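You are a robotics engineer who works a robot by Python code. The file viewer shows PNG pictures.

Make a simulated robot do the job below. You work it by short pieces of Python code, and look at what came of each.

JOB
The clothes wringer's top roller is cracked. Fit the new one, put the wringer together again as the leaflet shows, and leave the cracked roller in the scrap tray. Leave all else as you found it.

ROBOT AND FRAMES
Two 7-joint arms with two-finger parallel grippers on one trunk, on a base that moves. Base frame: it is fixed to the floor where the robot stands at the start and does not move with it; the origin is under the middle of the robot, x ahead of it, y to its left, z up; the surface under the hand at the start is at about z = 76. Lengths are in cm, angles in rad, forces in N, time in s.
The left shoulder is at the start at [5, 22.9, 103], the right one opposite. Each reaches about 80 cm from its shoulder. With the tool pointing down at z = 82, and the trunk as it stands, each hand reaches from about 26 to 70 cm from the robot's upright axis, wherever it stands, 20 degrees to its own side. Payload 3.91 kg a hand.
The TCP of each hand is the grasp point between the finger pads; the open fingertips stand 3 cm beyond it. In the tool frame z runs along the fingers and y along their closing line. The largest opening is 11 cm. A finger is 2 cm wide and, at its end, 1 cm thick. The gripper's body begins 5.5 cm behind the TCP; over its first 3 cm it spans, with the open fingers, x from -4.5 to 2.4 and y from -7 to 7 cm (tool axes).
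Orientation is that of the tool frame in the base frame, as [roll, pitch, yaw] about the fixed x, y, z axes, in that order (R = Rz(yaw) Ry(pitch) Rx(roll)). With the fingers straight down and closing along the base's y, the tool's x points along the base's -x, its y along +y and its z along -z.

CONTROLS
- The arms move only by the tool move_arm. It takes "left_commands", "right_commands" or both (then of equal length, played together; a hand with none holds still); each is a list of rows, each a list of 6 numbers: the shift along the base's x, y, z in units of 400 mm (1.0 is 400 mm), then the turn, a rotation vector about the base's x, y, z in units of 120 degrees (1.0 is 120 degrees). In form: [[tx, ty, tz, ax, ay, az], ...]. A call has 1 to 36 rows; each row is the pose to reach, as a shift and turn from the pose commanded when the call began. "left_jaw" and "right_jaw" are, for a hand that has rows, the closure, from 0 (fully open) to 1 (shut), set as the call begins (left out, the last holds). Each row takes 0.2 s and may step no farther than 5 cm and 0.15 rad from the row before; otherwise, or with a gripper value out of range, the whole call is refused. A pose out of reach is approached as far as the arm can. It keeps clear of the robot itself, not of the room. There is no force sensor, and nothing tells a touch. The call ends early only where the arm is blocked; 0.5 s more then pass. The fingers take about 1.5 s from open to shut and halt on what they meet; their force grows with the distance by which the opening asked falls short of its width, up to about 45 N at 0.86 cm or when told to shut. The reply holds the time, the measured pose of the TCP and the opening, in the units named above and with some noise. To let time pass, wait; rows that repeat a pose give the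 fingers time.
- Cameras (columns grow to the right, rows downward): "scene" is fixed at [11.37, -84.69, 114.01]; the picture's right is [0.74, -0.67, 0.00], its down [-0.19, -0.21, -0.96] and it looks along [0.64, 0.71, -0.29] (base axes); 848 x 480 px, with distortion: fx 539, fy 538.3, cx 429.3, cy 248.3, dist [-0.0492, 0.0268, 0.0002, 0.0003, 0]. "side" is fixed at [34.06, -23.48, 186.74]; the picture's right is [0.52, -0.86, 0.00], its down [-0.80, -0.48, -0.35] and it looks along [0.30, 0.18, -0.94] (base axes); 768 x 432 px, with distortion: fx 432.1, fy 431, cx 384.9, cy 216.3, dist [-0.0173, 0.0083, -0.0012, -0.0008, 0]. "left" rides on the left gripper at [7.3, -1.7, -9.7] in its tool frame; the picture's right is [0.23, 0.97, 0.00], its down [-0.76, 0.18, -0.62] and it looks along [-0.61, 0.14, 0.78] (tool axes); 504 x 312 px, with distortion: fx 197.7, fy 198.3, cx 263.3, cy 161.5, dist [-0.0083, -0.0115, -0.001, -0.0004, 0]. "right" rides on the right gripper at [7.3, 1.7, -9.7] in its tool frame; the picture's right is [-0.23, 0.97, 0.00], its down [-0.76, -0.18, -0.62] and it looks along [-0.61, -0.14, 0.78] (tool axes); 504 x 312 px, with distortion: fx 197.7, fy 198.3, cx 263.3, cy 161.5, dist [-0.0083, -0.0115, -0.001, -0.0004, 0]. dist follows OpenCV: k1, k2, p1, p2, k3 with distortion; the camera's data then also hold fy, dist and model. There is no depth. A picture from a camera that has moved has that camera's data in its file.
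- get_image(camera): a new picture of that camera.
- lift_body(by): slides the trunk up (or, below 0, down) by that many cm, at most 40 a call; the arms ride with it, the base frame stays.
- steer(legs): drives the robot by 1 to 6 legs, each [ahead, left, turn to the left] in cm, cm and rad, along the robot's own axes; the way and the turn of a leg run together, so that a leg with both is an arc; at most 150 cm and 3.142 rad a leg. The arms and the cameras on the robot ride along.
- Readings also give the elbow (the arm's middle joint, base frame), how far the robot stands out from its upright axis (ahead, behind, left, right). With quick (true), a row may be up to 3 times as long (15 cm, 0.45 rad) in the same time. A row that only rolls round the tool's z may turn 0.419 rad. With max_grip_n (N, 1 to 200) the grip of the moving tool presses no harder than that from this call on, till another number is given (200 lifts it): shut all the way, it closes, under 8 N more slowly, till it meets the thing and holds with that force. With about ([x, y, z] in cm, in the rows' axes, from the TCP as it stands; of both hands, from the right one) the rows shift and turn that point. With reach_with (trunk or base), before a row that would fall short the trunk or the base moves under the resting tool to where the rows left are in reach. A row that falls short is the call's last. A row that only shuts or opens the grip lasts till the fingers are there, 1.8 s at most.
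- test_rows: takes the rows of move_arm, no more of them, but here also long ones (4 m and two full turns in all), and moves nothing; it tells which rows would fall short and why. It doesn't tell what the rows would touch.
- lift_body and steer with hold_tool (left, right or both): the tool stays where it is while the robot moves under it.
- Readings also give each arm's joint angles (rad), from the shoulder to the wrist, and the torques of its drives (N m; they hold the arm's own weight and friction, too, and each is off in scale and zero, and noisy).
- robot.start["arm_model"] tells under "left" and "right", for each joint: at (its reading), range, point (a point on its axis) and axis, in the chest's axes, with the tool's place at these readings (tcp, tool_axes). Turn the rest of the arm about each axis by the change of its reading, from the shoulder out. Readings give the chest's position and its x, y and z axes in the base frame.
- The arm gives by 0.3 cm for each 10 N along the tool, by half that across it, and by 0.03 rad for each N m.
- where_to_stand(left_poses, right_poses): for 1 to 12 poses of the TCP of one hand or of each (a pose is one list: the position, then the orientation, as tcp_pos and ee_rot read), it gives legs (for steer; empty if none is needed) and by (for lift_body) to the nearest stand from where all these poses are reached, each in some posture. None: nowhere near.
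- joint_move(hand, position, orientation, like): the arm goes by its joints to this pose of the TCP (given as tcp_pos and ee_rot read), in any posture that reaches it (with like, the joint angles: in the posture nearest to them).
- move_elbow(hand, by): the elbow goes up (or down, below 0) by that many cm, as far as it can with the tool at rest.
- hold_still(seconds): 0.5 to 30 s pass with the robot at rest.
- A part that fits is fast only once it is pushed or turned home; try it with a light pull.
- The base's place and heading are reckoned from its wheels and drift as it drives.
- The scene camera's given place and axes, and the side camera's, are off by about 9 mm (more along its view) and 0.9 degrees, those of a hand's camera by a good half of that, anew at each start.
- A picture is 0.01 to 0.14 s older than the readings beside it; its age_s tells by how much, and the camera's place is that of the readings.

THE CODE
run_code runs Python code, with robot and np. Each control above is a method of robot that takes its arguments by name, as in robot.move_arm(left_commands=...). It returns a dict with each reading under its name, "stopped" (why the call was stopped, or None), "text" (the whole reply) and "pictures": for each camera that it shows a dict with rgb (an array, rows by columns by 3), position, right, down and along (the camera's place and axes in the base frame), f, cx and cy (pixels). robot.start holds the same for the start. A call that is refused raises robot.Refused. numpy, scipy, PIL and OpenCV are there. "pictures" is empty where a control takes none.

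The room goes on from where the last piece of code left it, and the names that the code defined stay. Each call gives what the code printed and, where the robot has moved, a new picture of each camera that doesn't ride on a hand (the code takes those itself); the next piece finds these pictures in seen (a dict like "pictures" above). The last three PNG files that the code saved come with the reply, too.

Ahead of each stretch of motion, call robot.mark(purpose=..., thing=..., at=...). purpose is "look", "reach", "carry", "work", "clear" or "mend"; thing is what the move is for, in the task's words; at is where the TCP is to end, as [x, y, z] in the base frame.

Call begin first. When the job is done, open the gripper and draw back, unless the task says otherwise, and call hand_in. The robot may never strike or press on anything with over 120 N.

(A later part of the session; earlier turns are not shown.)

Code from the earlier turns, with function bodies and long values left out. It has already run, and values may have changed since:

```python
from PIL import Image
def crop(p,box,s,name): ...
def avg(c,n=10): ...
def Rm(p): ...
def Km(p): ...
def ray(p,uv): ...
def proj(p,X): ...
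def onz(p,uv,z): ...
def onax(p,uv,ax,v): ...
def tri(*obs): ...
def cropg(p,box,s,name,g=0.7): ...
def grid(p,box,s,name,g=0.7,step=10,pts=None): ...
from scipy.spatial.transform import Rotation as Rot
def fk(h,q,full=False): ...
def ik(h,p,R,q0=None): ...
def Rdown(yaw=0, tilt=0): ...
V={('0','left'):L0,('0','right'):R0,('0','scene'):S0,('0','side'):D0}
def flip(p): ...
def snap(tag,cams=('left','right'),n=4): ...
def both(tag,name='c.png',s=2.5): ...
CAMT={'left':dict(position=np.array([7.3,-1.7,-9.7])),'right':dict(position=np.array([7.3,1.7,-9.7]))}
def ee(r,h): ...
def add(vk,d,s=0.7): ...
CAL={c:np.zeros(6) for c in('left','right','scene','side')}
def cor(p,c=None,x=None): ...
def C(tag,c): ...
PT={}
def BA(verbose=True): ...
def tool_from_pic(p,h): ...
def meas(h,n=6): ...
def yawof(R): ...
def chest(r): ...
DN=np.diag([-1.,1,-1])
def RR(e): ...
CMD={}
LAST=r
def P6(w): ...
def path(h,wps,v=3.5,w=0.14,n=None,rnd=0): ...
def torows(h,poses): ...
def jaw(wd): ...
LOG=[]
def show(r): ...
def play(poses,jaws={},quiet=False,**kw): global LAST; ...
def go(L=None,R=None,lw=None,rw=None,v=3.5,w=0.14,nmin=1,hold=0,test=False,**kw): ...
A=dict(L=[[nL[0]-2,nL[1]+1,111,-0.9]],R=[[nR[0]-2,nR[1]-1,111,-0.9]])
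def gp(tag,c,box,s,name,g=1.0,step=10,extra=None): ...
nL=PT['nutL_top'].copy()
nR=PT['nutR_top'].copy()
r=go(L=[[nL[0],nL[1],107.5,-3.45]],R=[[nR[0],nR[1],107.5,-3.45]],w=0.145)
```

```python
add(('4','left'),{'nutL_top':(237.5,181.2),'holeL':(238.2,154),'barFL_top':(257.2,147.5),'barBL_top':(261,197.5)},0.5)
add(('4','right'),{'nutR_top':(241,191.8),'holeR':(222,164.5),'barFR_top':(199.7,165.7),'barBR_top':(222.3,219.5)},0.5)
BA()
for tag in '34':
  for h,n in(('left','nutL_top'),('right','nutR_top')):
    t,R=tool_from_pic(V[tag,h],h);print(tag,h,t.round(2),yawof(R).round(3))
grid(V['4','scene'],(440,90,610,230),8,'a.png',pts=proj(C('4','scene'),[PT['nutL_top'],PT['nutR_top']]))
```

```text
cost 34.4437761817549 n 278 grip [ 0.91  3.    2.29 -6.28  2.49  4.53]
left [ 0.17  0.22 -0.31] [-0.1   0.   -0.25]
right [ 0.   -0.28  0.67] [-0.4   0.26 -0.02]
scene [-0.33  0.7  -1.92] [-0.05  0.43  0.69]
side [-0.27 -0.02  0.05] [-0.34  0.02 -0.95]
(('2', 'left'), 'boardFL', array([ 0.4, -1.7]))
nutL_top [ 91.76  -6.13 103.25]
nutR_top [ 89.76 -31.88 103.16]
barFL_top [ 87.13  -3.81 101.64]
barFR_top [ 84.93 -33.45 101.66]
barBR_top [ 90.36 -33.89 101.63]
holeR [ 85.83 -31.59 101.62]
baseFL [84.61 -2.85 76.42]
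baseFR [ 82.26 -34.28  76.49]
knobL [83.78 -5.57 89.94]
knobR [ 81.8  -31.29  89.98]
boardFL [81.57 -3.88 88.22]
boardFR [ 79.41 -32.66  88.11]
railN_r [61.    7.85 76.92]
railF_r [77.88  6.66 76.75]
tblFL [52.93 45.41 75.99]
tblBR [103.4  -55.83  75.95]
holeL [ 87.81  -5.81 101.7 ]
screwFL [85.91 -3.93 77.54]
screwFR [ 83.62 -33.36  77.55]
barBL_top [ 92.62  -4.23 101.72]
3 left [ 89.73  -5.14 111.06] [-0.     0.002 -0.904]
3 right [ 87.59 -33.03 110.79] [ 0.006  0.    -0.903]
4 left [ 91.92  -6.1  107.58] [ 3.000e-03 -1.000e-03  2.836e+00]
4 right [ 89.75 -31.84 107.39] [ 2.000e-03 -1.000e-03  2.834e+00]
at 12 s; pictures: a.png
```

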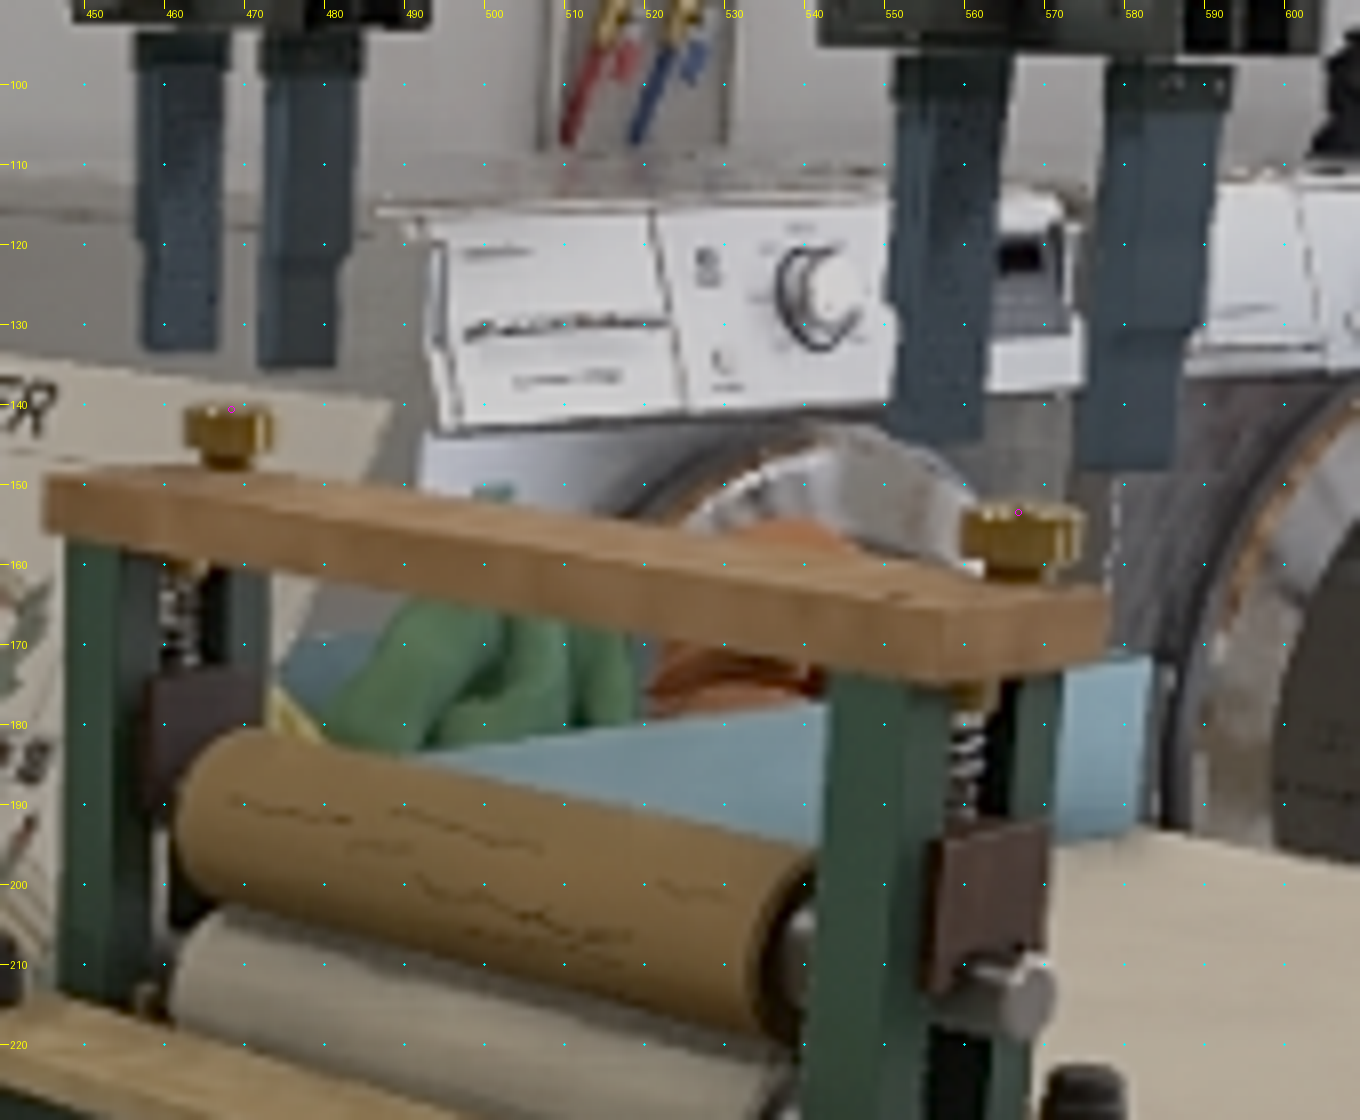

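```python
NL=np.array([91.65,-6.20,105.05]);NR=np.array([89.82,-31.87,105.1])
r=go(L=[[*NL,-3.5]],R=[[*NR,-5.35]],lw=3.8,rw=3.8,w=0.145)
snap('5',('left','right','scene'))
gp('5','left',(170,110,330,240),6,'a.png')
gp('5','right',(160,110,320,240),6,'b.png')
grid(V['5','scene'],(440,110,610,200),8,'c.png')
```

```text
L cmd [ 91.65  -6.2  105.05   0.     0.    -3.5 ] err [0.09 0.03 0.  ] [-0.001  0.001 -0.002] w 3.77 q [1.71, 0.27, -1.58, 0.88, 1.66, -1.67, -2.81] tq [15.97, -0.47, 4.63, -0.96, 0.03, 0.12, 0.01]
R cmd [ 89.82 -31.87 105.1    0.     0.    -5.35] err [-0.02 -0.03  0.04] [-0.002  0.004 -0.003] w 3.79 q [1.94, 0.14, -2.19, 0.84, -0.92, 1.44, 2.66] tq [15.44, 0.57, 4.85, -4.35, 0.12, 0.09, -0.04]
t 15.1 chest [30.17, -15.08, 116.67] stopped None
at 15 s; pictures: scene, side, a.png, b.png, c.png
```

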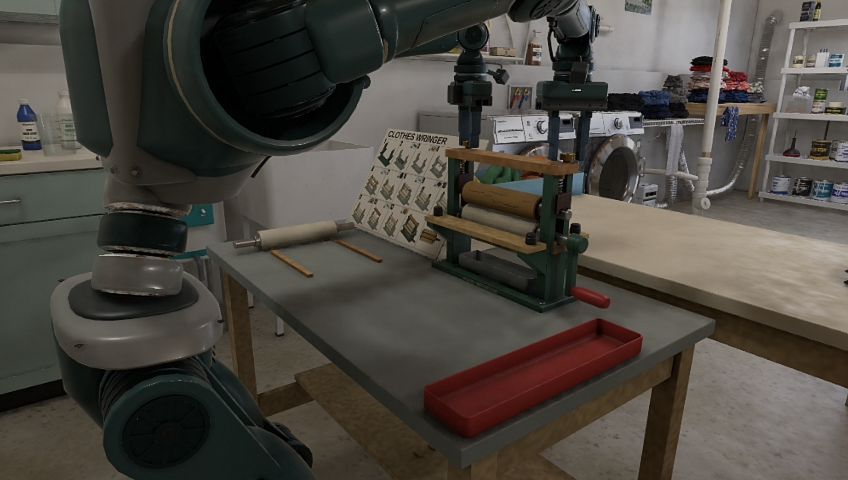

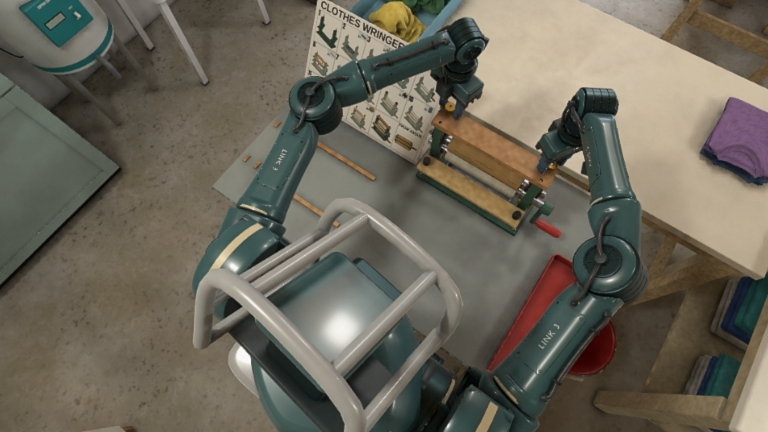

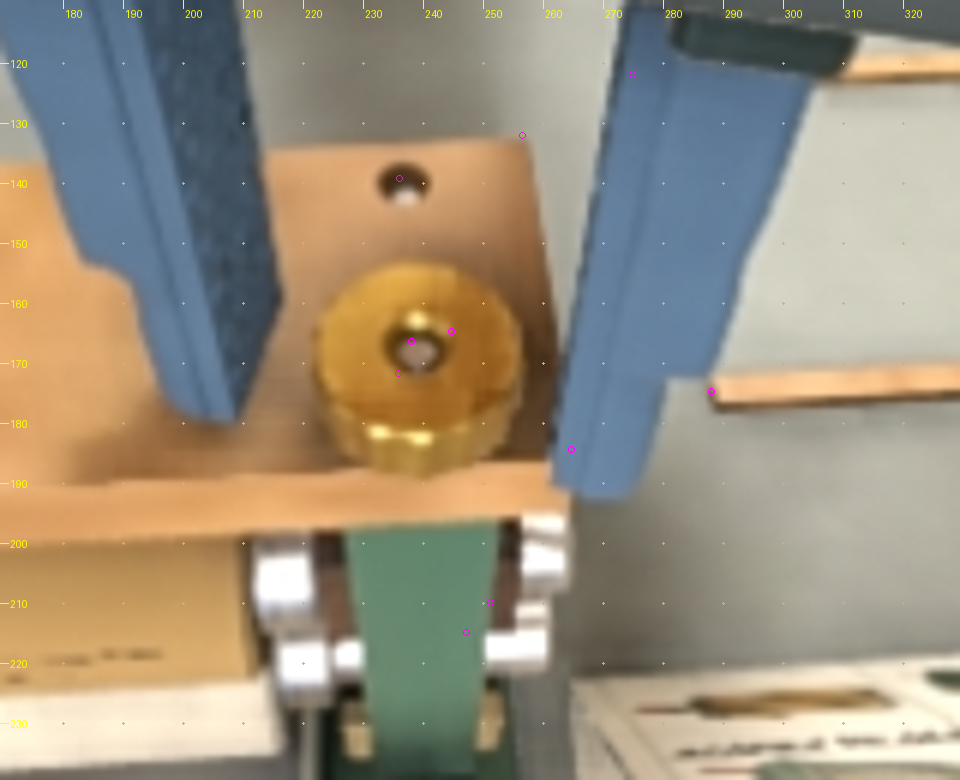

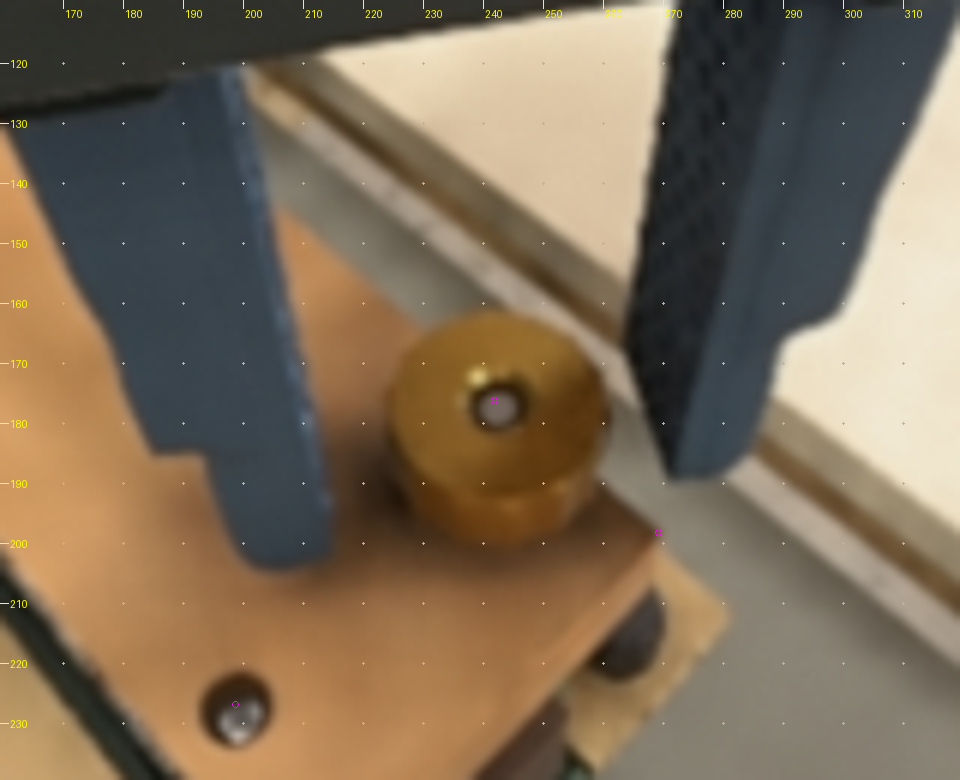

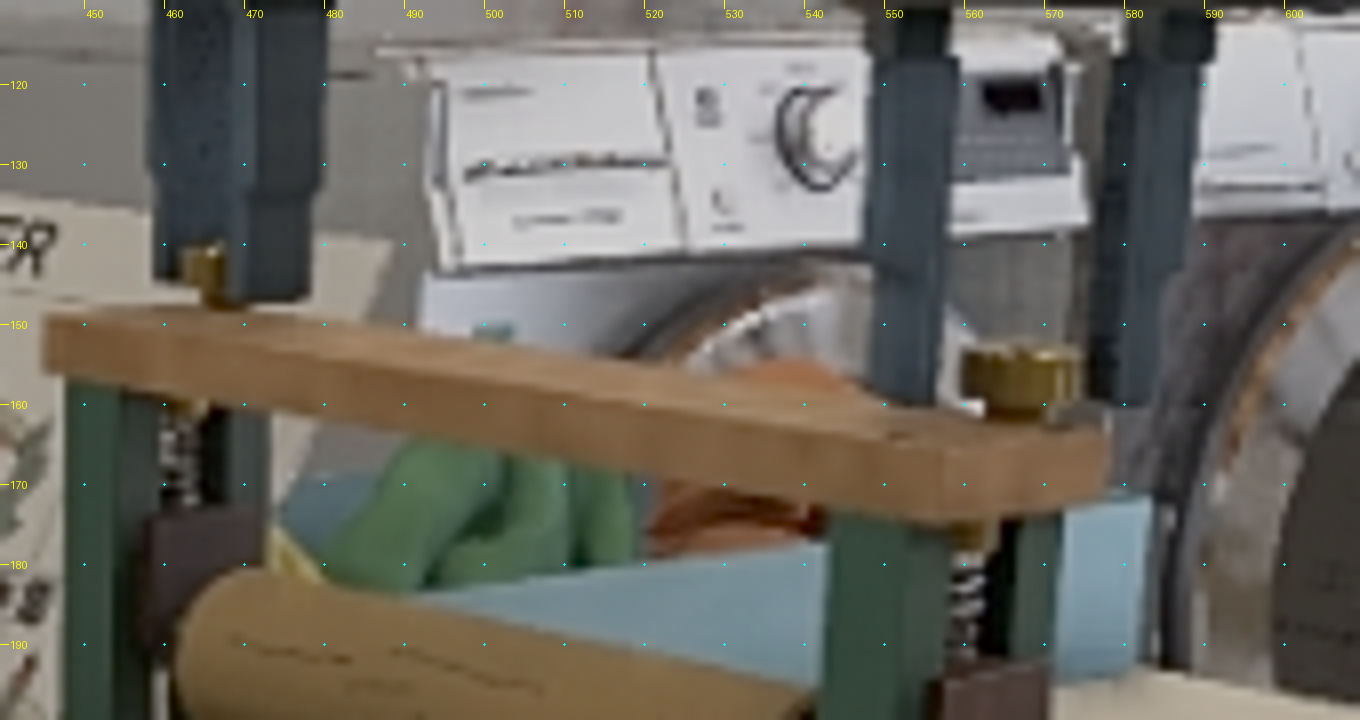

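```python
add(('5','left'),{'nutL_top':(238.8,167.2),'holeL':(236.7,140),'barFL_top':(257.7,132.3),'barBL_top':(264,186)},0.5)
add(('5','right'),{'nutR_top':(242.4,176.7),'holeR':(199,227.7),'barBR_top':(269.7,199)},0.5)
BA(False)
def CT(h): return cor(CAMT[h],c=h)
def intool(h,uv,z): return onz(CT(h),uv,z)
for h,n,uv in(('left','nutL_top',(238.8,167.2)),('right','nutR_top',(242.4,176.7))):
    t,R=tool_from_pic(V['5',h],h);z=(R.T@(PT[n]-t));print(h,PT[n].round(2),t.round(2),z.round(2),intool(h,uv,z[2]).round(2),(R@(intool(h,uv,z[2])*[1,1,0])).round(2))
print(CAL)
```

```text
left [ 91.77  -6.11 103.21] [ 91.73  -6.16 105.19] [ 0.02 -0.07  1.98] [ 0.05 -0.11  1.98] [ 0.08  0.09 -0.  ]
right [ 89.77 -31.89 103.14] [ 89.69 -31.82 105.18] [ 0.01 -0.1   2.04] [ 0.02 -0.12  2.04] [ 0.08 -0.09  0.  ]
{'left': array([ 0.16989942,  0.21214678, -0.30951068, -0.00085161,  0.00033062,
       -0.004523  ]), 'right': array([ 2.39231121e-04, -2.85550473e-01,  6.68519929e-01, -6.32738378e-03,
        4.40533875e-03, -3.51363131e-04]), 'scene': array([-3.48363408e-01,  7.25101694e-01, -2.00557004e+00, -7.80230535e-04,
        7.60804103e-03,  1.14001406e-02]), 'side': array([-0.26409587, -0.02642298, -0.01184751, -0.0056216 ,  0.00077172,
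       -0.01687286])}
at 15 s; pictures: none, as the robot has not moved
```

```python
NL[:2]+=[0.06,0.07];NR[:2]+=[0.05,-0.06]
r=go(L=[[*NL,-3.5]],R=[[*NR,-5.35]],lw=0,rw=0,nmin=2,hold=2)
snap('6',('left','right','scene'))
def spin(d,rate=0.38,dz=0,**kw):
    n=int(np.ceil(max(abs(x) for x in d.values())/rate+1));st=np.ones(n);st[0]=st[-1]=.5;u=np.cumsum(st)/st.sum()
    poses={h:np.array([CMD[h]+np.r_[0,0,(dz[h] if isinstance(dz,dict) else dz)*x,0,0,d[h]*x] for x in u]) for h in d}
    return play(poses,**kw)
robot.mark(purpose='work',thing='unscrew the thumb nuts',at=[float(x) for x in NR])
try: r=spin({'left':2.8,'right':2.8},dz=0.05)
except robot.Refused as e: print('refused',e)
snap('7',('left','right','scene'))
def pair(tags,name,box={'left':(170,110,330,240),'right':(160,110,320,240)},s=4):
    rows=[]
    for h in('left','right'):
        rows.append(np.hstack([np.array(Image.fromarray(V[t,h]['rgb']).crop(box[h]).resize((int((box[h][2]-box[h][0])*s),int((box[h][3]-box[h][1])*s)),Image.BICUBIC)) for t in tags]))
    Image.fromarray(np.vstack(rows)).save(name)
def scn(tags,name,box=(440,125,610,200),s=8):
    Image.fromarray(np.vstack([np.array(Image.fromarray((255*(V[t,'scene']['rgb']/255.)**.7).astype(np.uint8)).crop(box).resize((int((box[2]-box[0])*s),int((box[3]-box[1])*s)),Image.BICUBIC)) for t in tags])).save(name)
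pair('67','a.png');scn('67','b.png')
```

```text
L cmd [ 91.71  -6.13 105.05   0.     0.    -3.5 ] err [ 0.1   0.   -0.07] [-0.001 -0.002 -0.003] w 2.37 q [1.71, 0.27, -1.58, 0.88, 1.66, -1.67, -2.81] tq [15.74, -1.23, 5.0, -0.14, 0.58, 0.07, 0.03]
R cmd [ 89.87 -31.93 105.1    0.     0.    -5.35] err [ 0.   -0.04  0.08] [-0.003  0.003 -0.003] w 2.41 q [1.94, 0.14, -2.19, 0.83, -0.92, 1.45, 2.66] tq [14.99, -0.2, 4.97, -5.04, 0.28, 0.01, -0.03]
t 16.4 chest [30.19, -15.06, 116.67] stopped None
L cmd [ 91.71  -6.13 105.1    0.     0.    -0.7 ] err [0.22 0.01 0.11] [ 0.001 -0.005  0.003] w 2.31 q [1.74, 0.27, -1.66, 0.88, 1.72, -1.64, -0.01] tq [14.63, 0.13, 4.12, -0.45, 0.43, -0.89, 0.05]
R cmd [ 89.87 -31.93 105.15   0.     0.    -2.55] err [-0.11 -0.05  0.02] [-0.003  0.004 -0.001] w 2.32 q [1.84, 0.2, -1.93, 0.84, -1.17, 1.54, -0.09] tq [15.52, -0.35, 5.87, -3.99, -0.17, -1.1, -0.06]
t 18.6 chest [30.15, -15.11, 116.72] stopped None
at 19 s; pictures: scene, side, a.png, b.png
```

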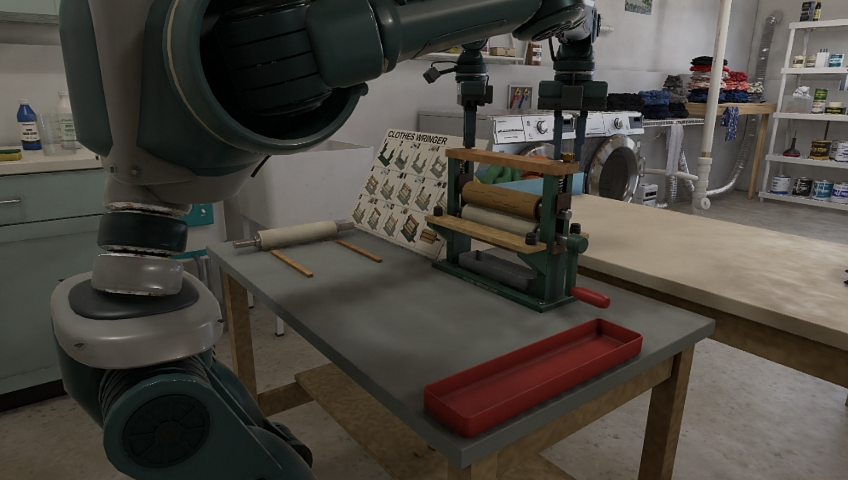

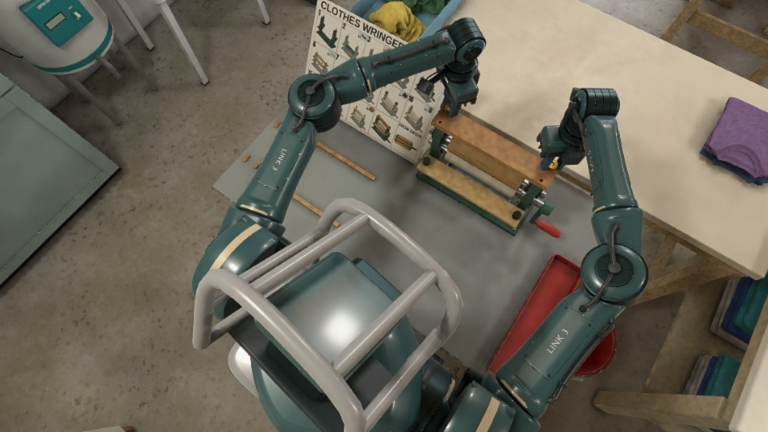

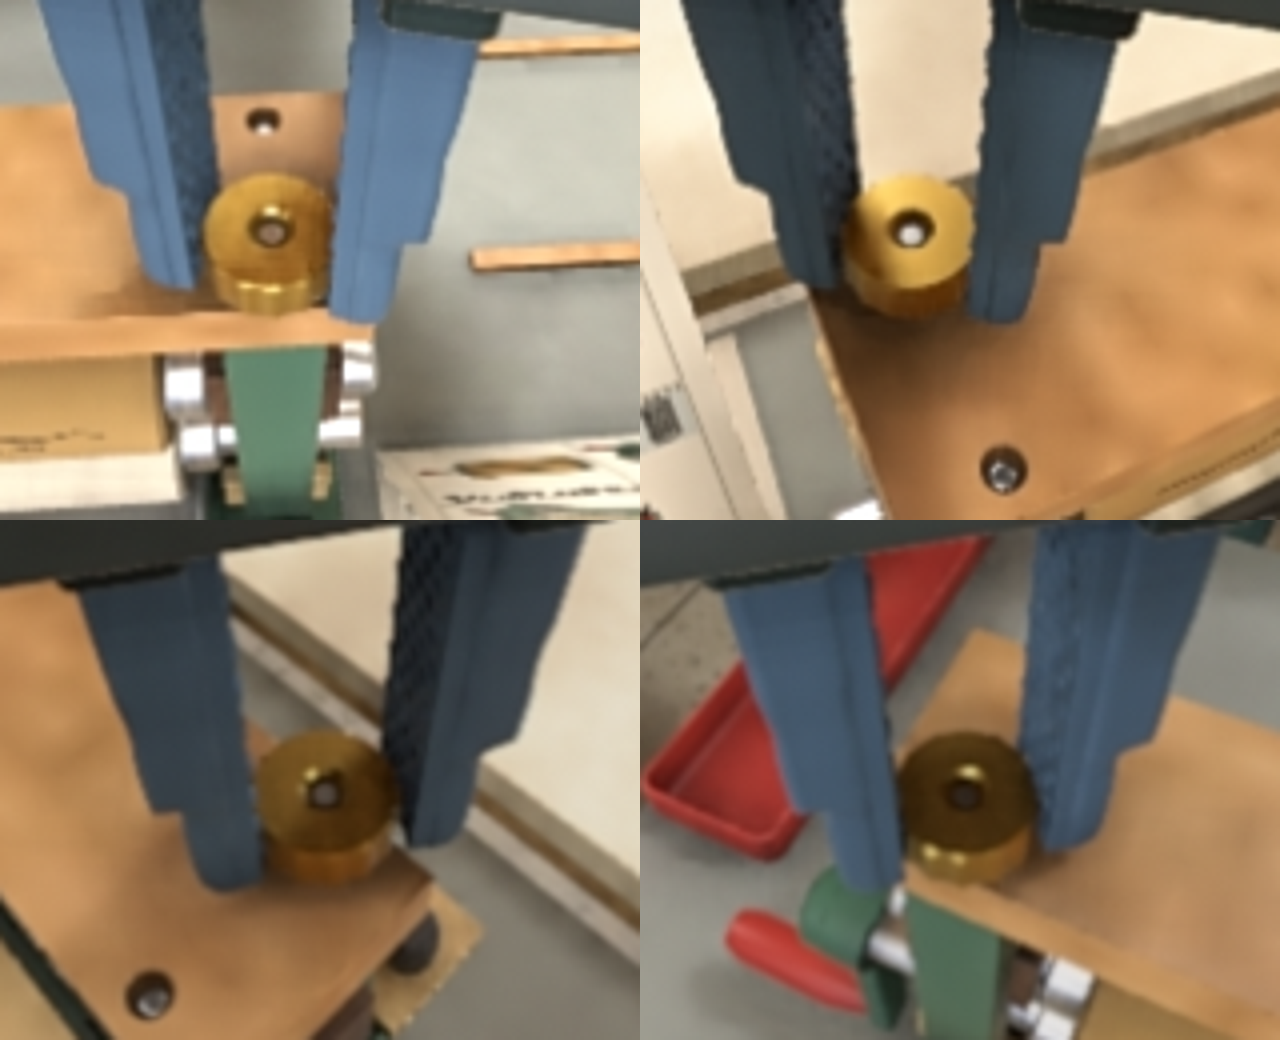

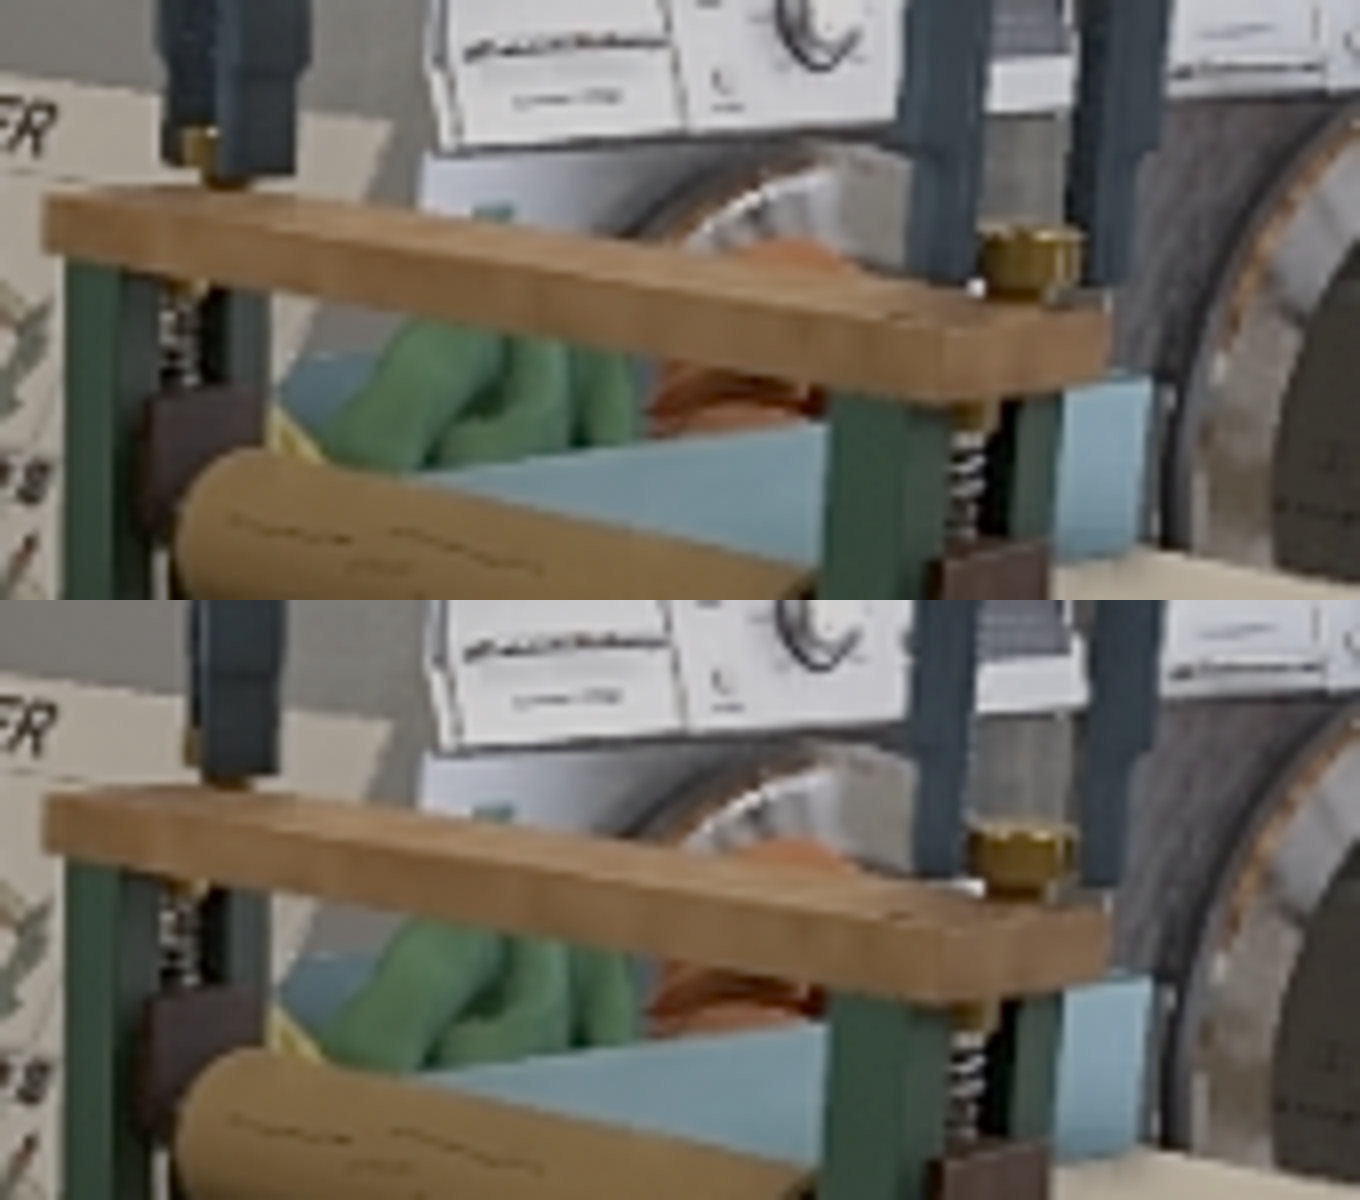

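```python
r=spin({'left':2.8,'right':2.8},dz=0.2)
snap('8',('left','right','scene'))
pair('78','a.png');scn('68','b.png')
```

```text
L cmd [ 91.71  -6.13 105.3    0.     0.     2.1 ] err [ 0.1   0.21 -0.01] [-0.     0.001  0.003] w 2.31 q [1.78, 0.27, -1.76, 0.88, 1.82, -1.6, 2.78] tq [17.06, -1.79, 5.08, -1.22, 0.5, 0.12, 0.04]
R cmd [ 89.87 -31.93 105.35   0.     0.     0.25] err [-0.06 -0.14 -0.08] [-0.     0.004 -0.   ] w 2.32 q [1.77, 0.22, -1.73, 0.83, -1.35, 1.62, -2.87] tq [18.43, 0.86, 6.68, -2.84, -0.11, -0.24, 0.04]
t 20.7 chest [30.28, -14.97, 116.67] stopped None
at 21 s; pictures: scene, side, a.png, b.png
```

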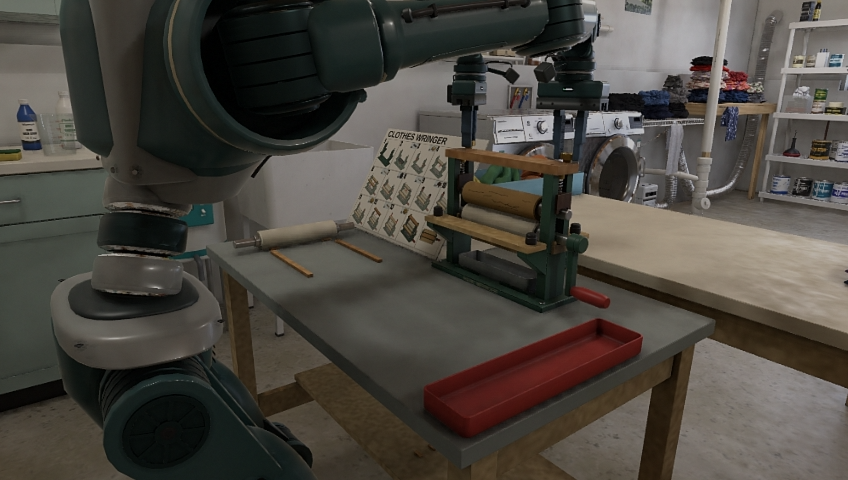

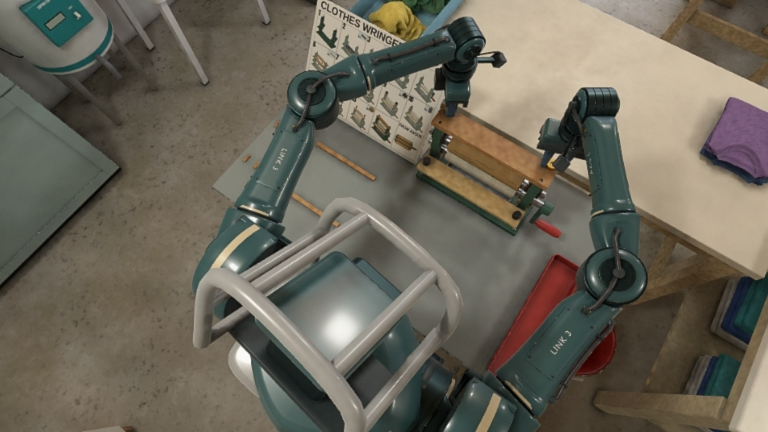

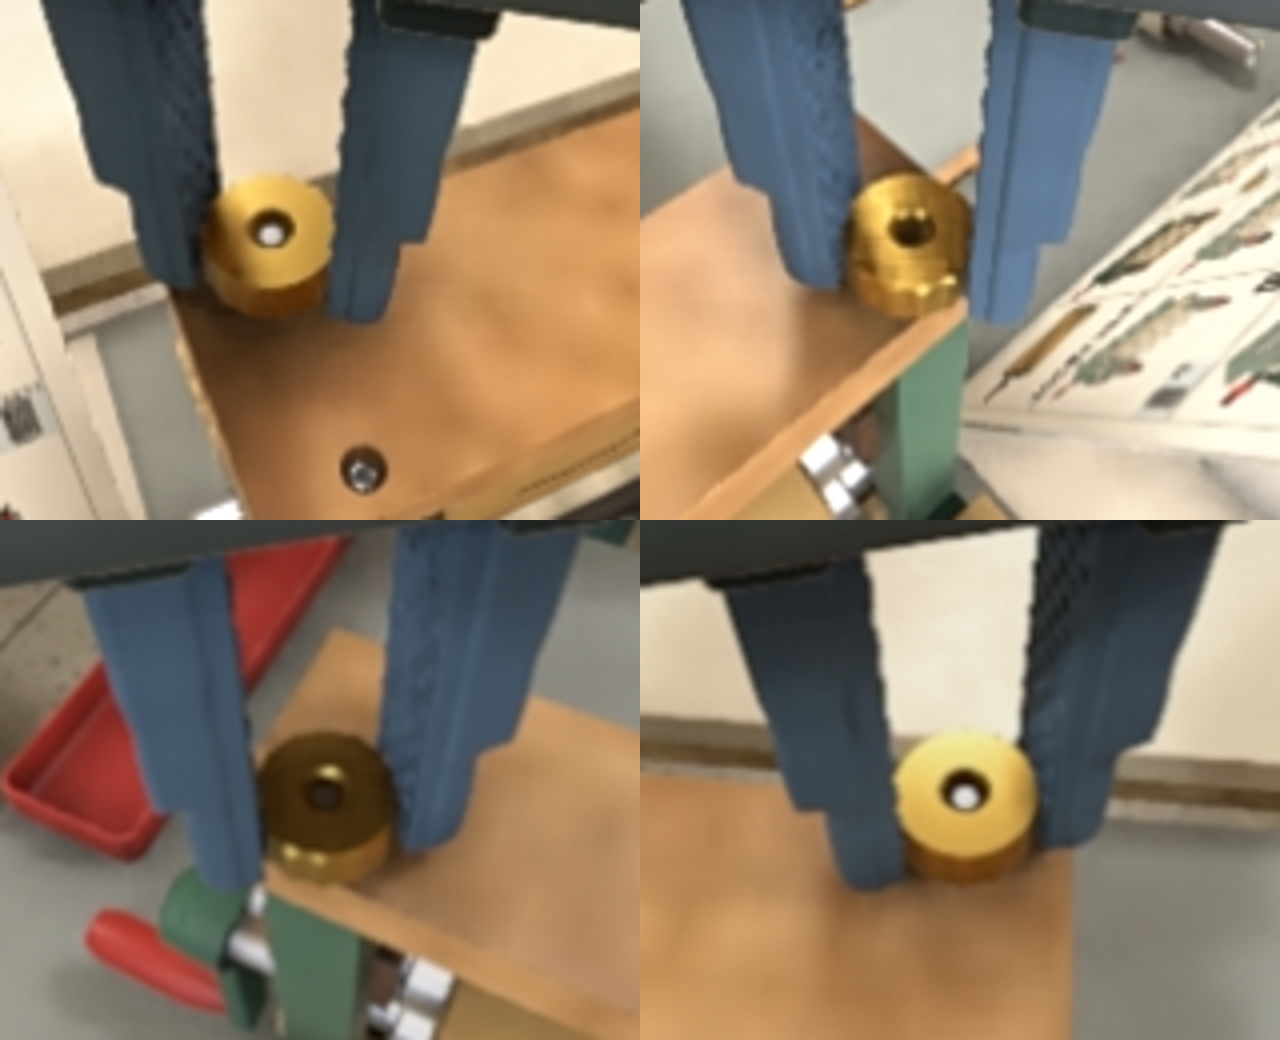

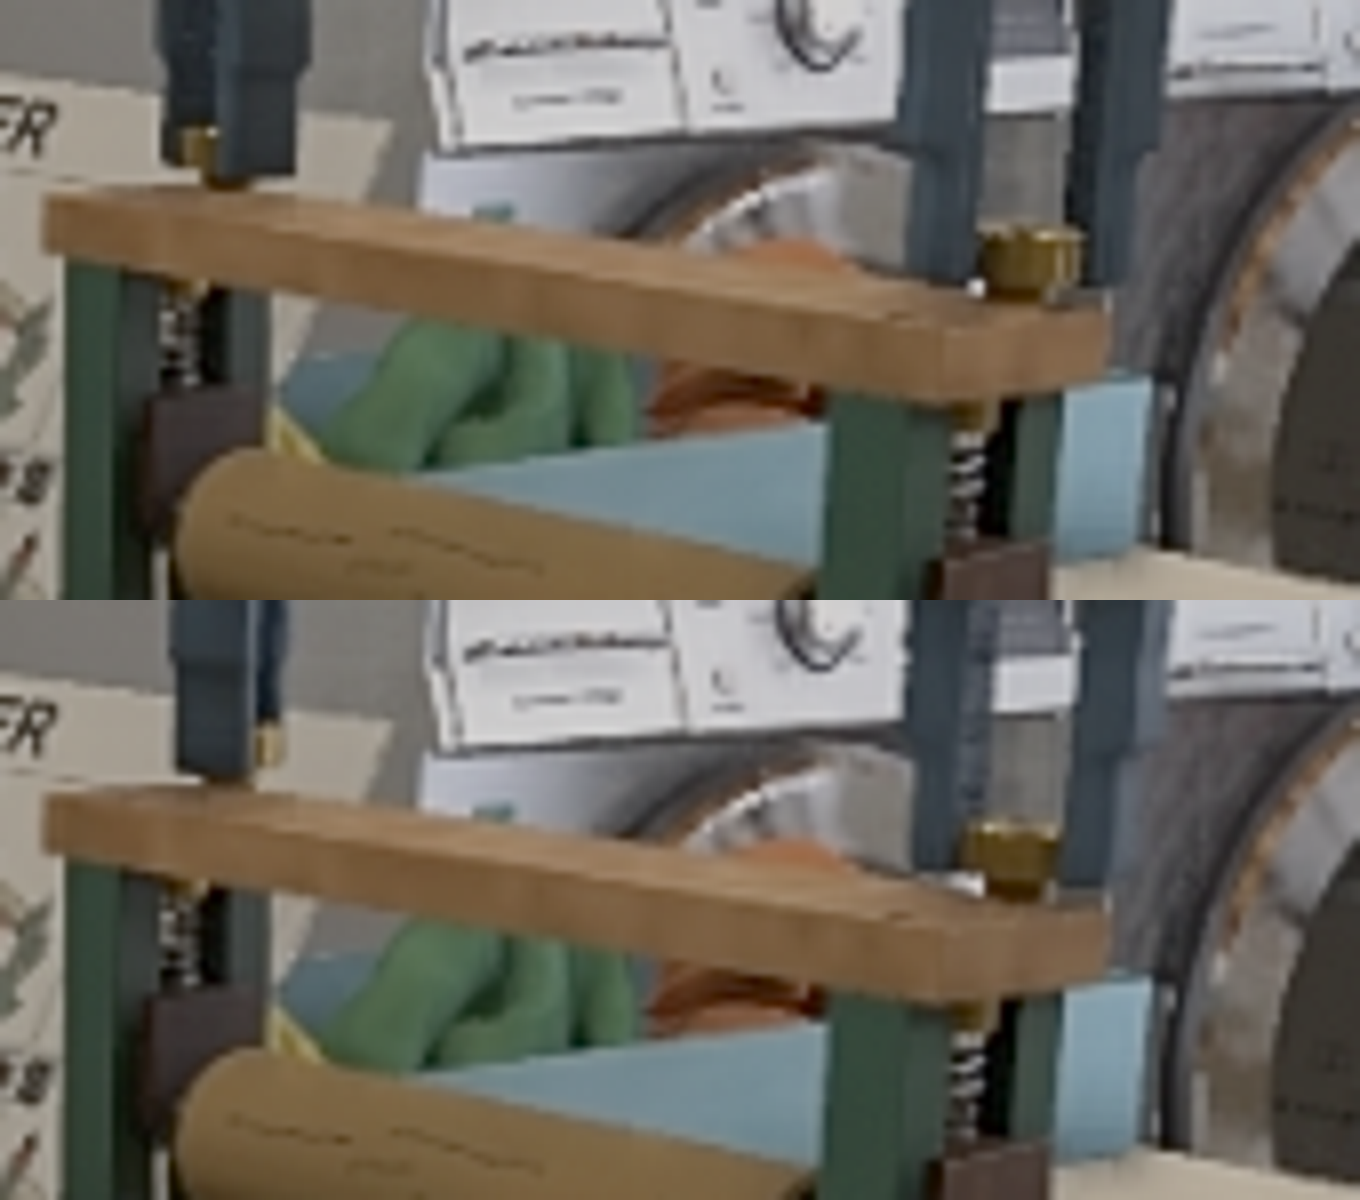

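```python
PITCH=0.15;turned={'left':5.6,'right':5.6};N0={'left':NL.copy(),'right':NR.copy()}
Y0={'left':-3.5,'right':-5.35}
def grip(lw=None,rw=None,n=1,**kw): return go(lw=lw,rw=rw,nmin=n,quiet=True,**kw)
def unstroke(hs=('left','right'),pull=0.2):
    grip(**{h[0]+'w':3.5 for h in hs})
    spin({h:Y0[h]-CMD[h][5] for h in hs},rate=0.41,dz={h:N0[h][2]+PITCH*turned[h]/6.283-CMD[h][2] for h in hs},quiet=True)
    grip(**{h[0]+'w':0 for h in hs})
    print('gripped',LAST['left_width'],LAST['right_width'],LAST['left_joint torques'],LAST['right_joint torques'])
    r=spin({h:5.6 for h in hs},dz=PITCH*5.6/6.283+pull)
    for h in hs: turned[h]+=5.6
    return r
r=unstroke()
snap('9',('left','right','scene'))
pair('89','a.png');scn('69','b.png')
```

```text
gripped 2.31 2.34 [16.01, -0.91, 4.7, -0.58, 0.21, 0.14, 0.0] [15.86, 1.48, 4.41, -4.74, -0.17, -0.16, -0.02]
L cmd [ 91.71  -6.13 105.52   0.     0.     2.1 ] err [ 0.12  0.23 -0.09] [0.001 0.004 0.001] w 2.31 q [1.77, 0.26, -1.73, 0.87, 1.79, -1.62, 2.78] tq [18.6, -0.16, 6.0, -2.52, 0.04, 0.38, -0.08]
R cmd [ 89.87 -31.93 105.57   0.     0.     0.25] err [ 0.04 -0.06 -0.17] [-0.001 -0.003  0.007] w 2.34 q [1.78, 0.22, -1.74, 0.84, -1.35, 1.61, -2.87] tq [18.2, 0.79, 6.85, -3.2, -0.24, -0.07, -0.08]
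t 29.2 chest [30.2, -14.99, 116.65] stopped None
at 29 s; pictures: scene, side, a.png, b.png
```

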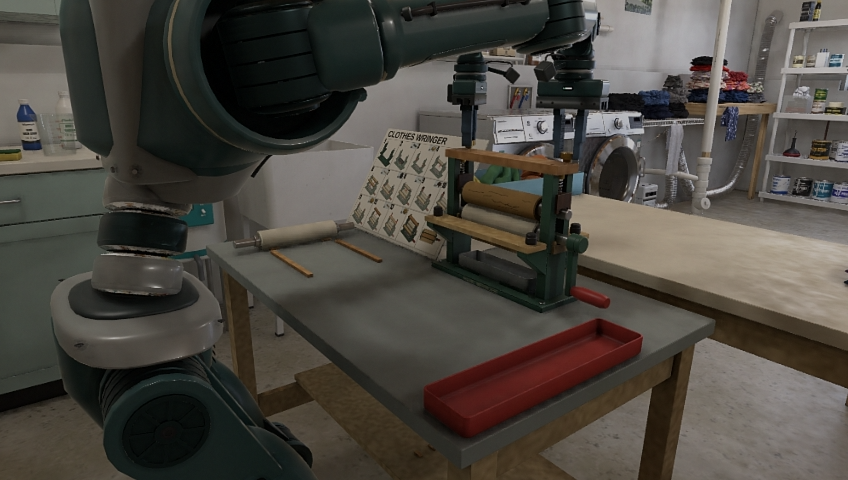

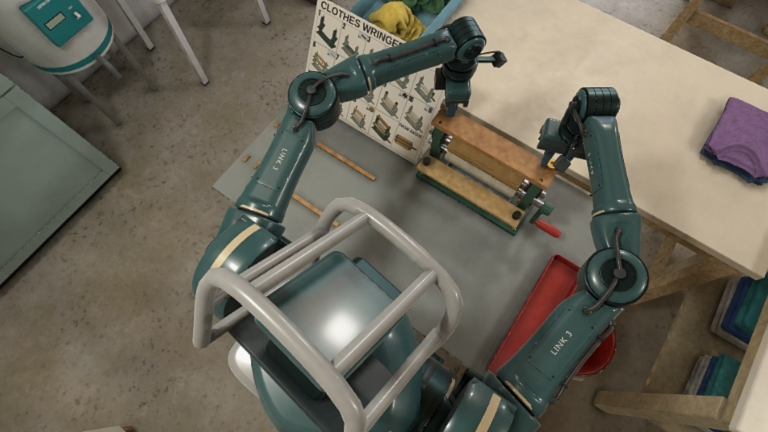

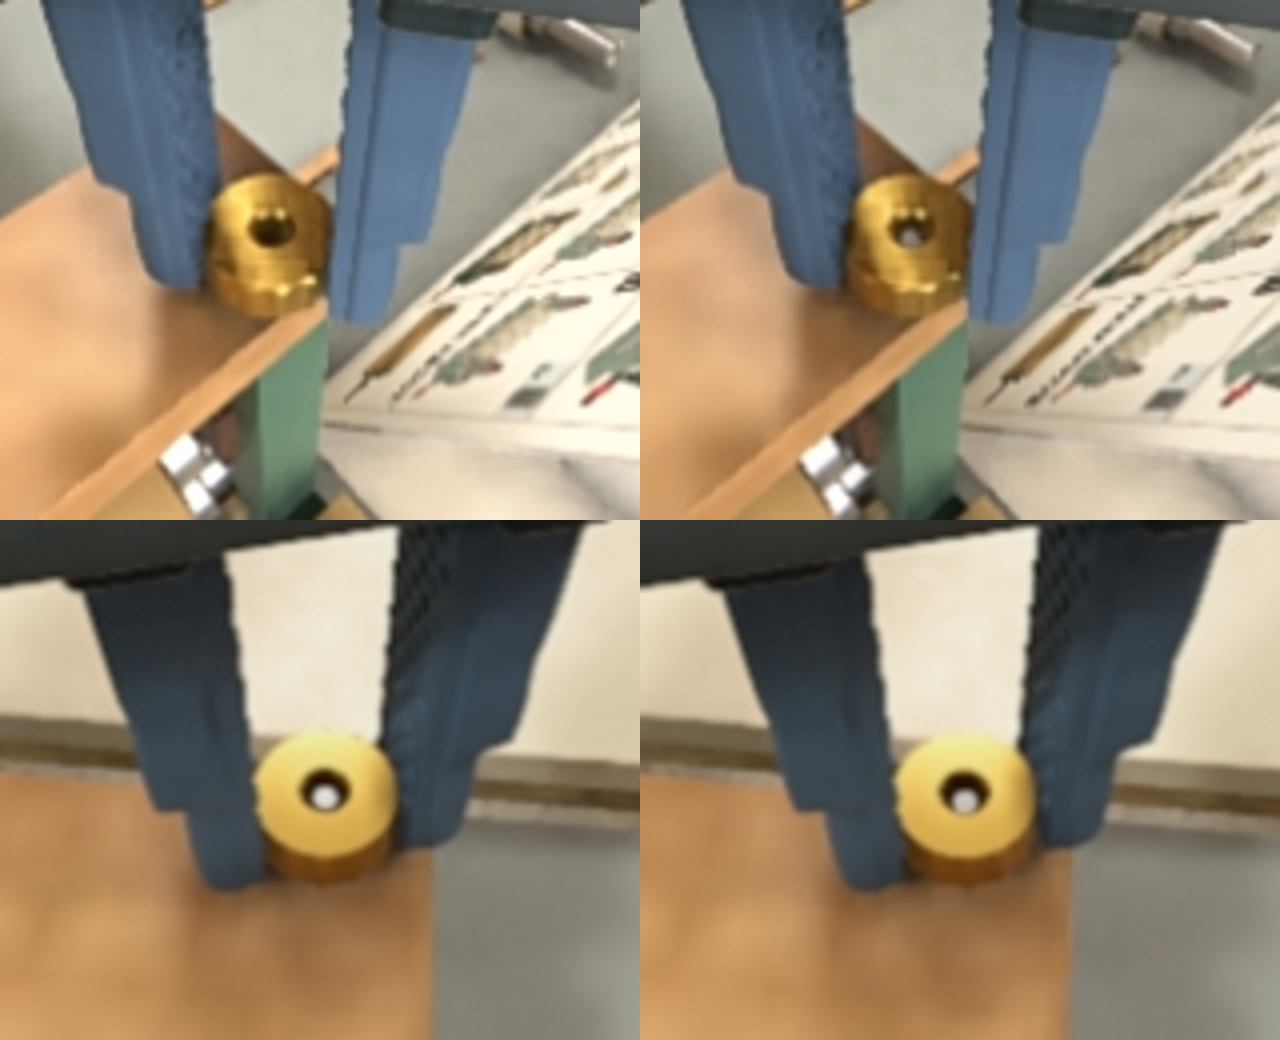

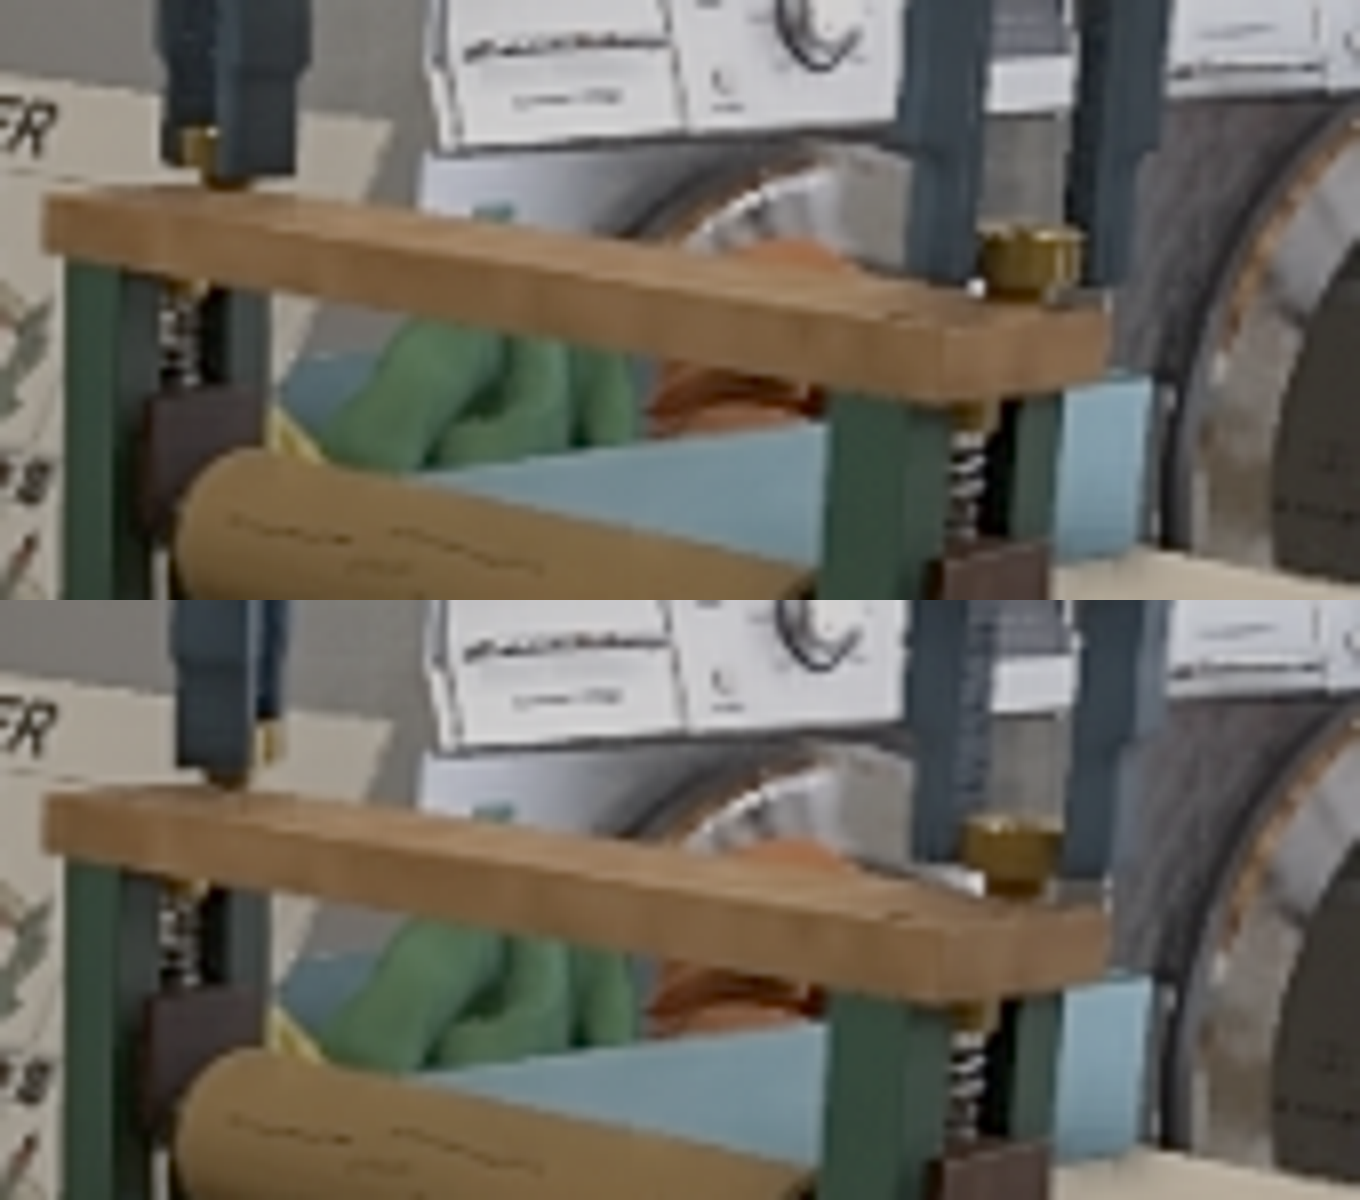

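```python
PITCH=0.125
r=unstroke(pull=0.25)
snap('10',('left','right','scene'))
pair(['9','10'],'a.png');scn(['6','10'],'b.png')
```

```text
gripped 2.33 2.3 [15.99, -0.8, 4.95, -0.72, 0.3, 0.18, -0.02] [16.25, 1.34, 4.83, -4.92, -0.01, -0.12, 0.05]
L cmd [ 91.71  -6.13 105.63   0.     0.     2.1 ] err [ 0.08  0.05 -0.33] [0.    0.002 0.003] w 2.33 q [1.79, 0.26, -1.75, 0.87, 1.81, -1.61, 2.78] tq [20.17, -0.49, 6.49, -3.28, -0.23, 0.93, 0.06]
R cmd [ 89.87 -31.93 105.68   0.     0.     0.25] err [-0.08  0.01 -0.16] [-0.003  0.003  0.003] w 2.29 q [1.78, 0.21, -1.74, 0.83, -1.33, 1.62, -2.87] tq [17.85, -0.25, 7.23, -3.17, 0.09, -0.69, -0.13]
t 37.6 chest [30.34, -15.01, 116.41] stopped None
at 38 s; pictures: scene, side, a.png, b.png
```

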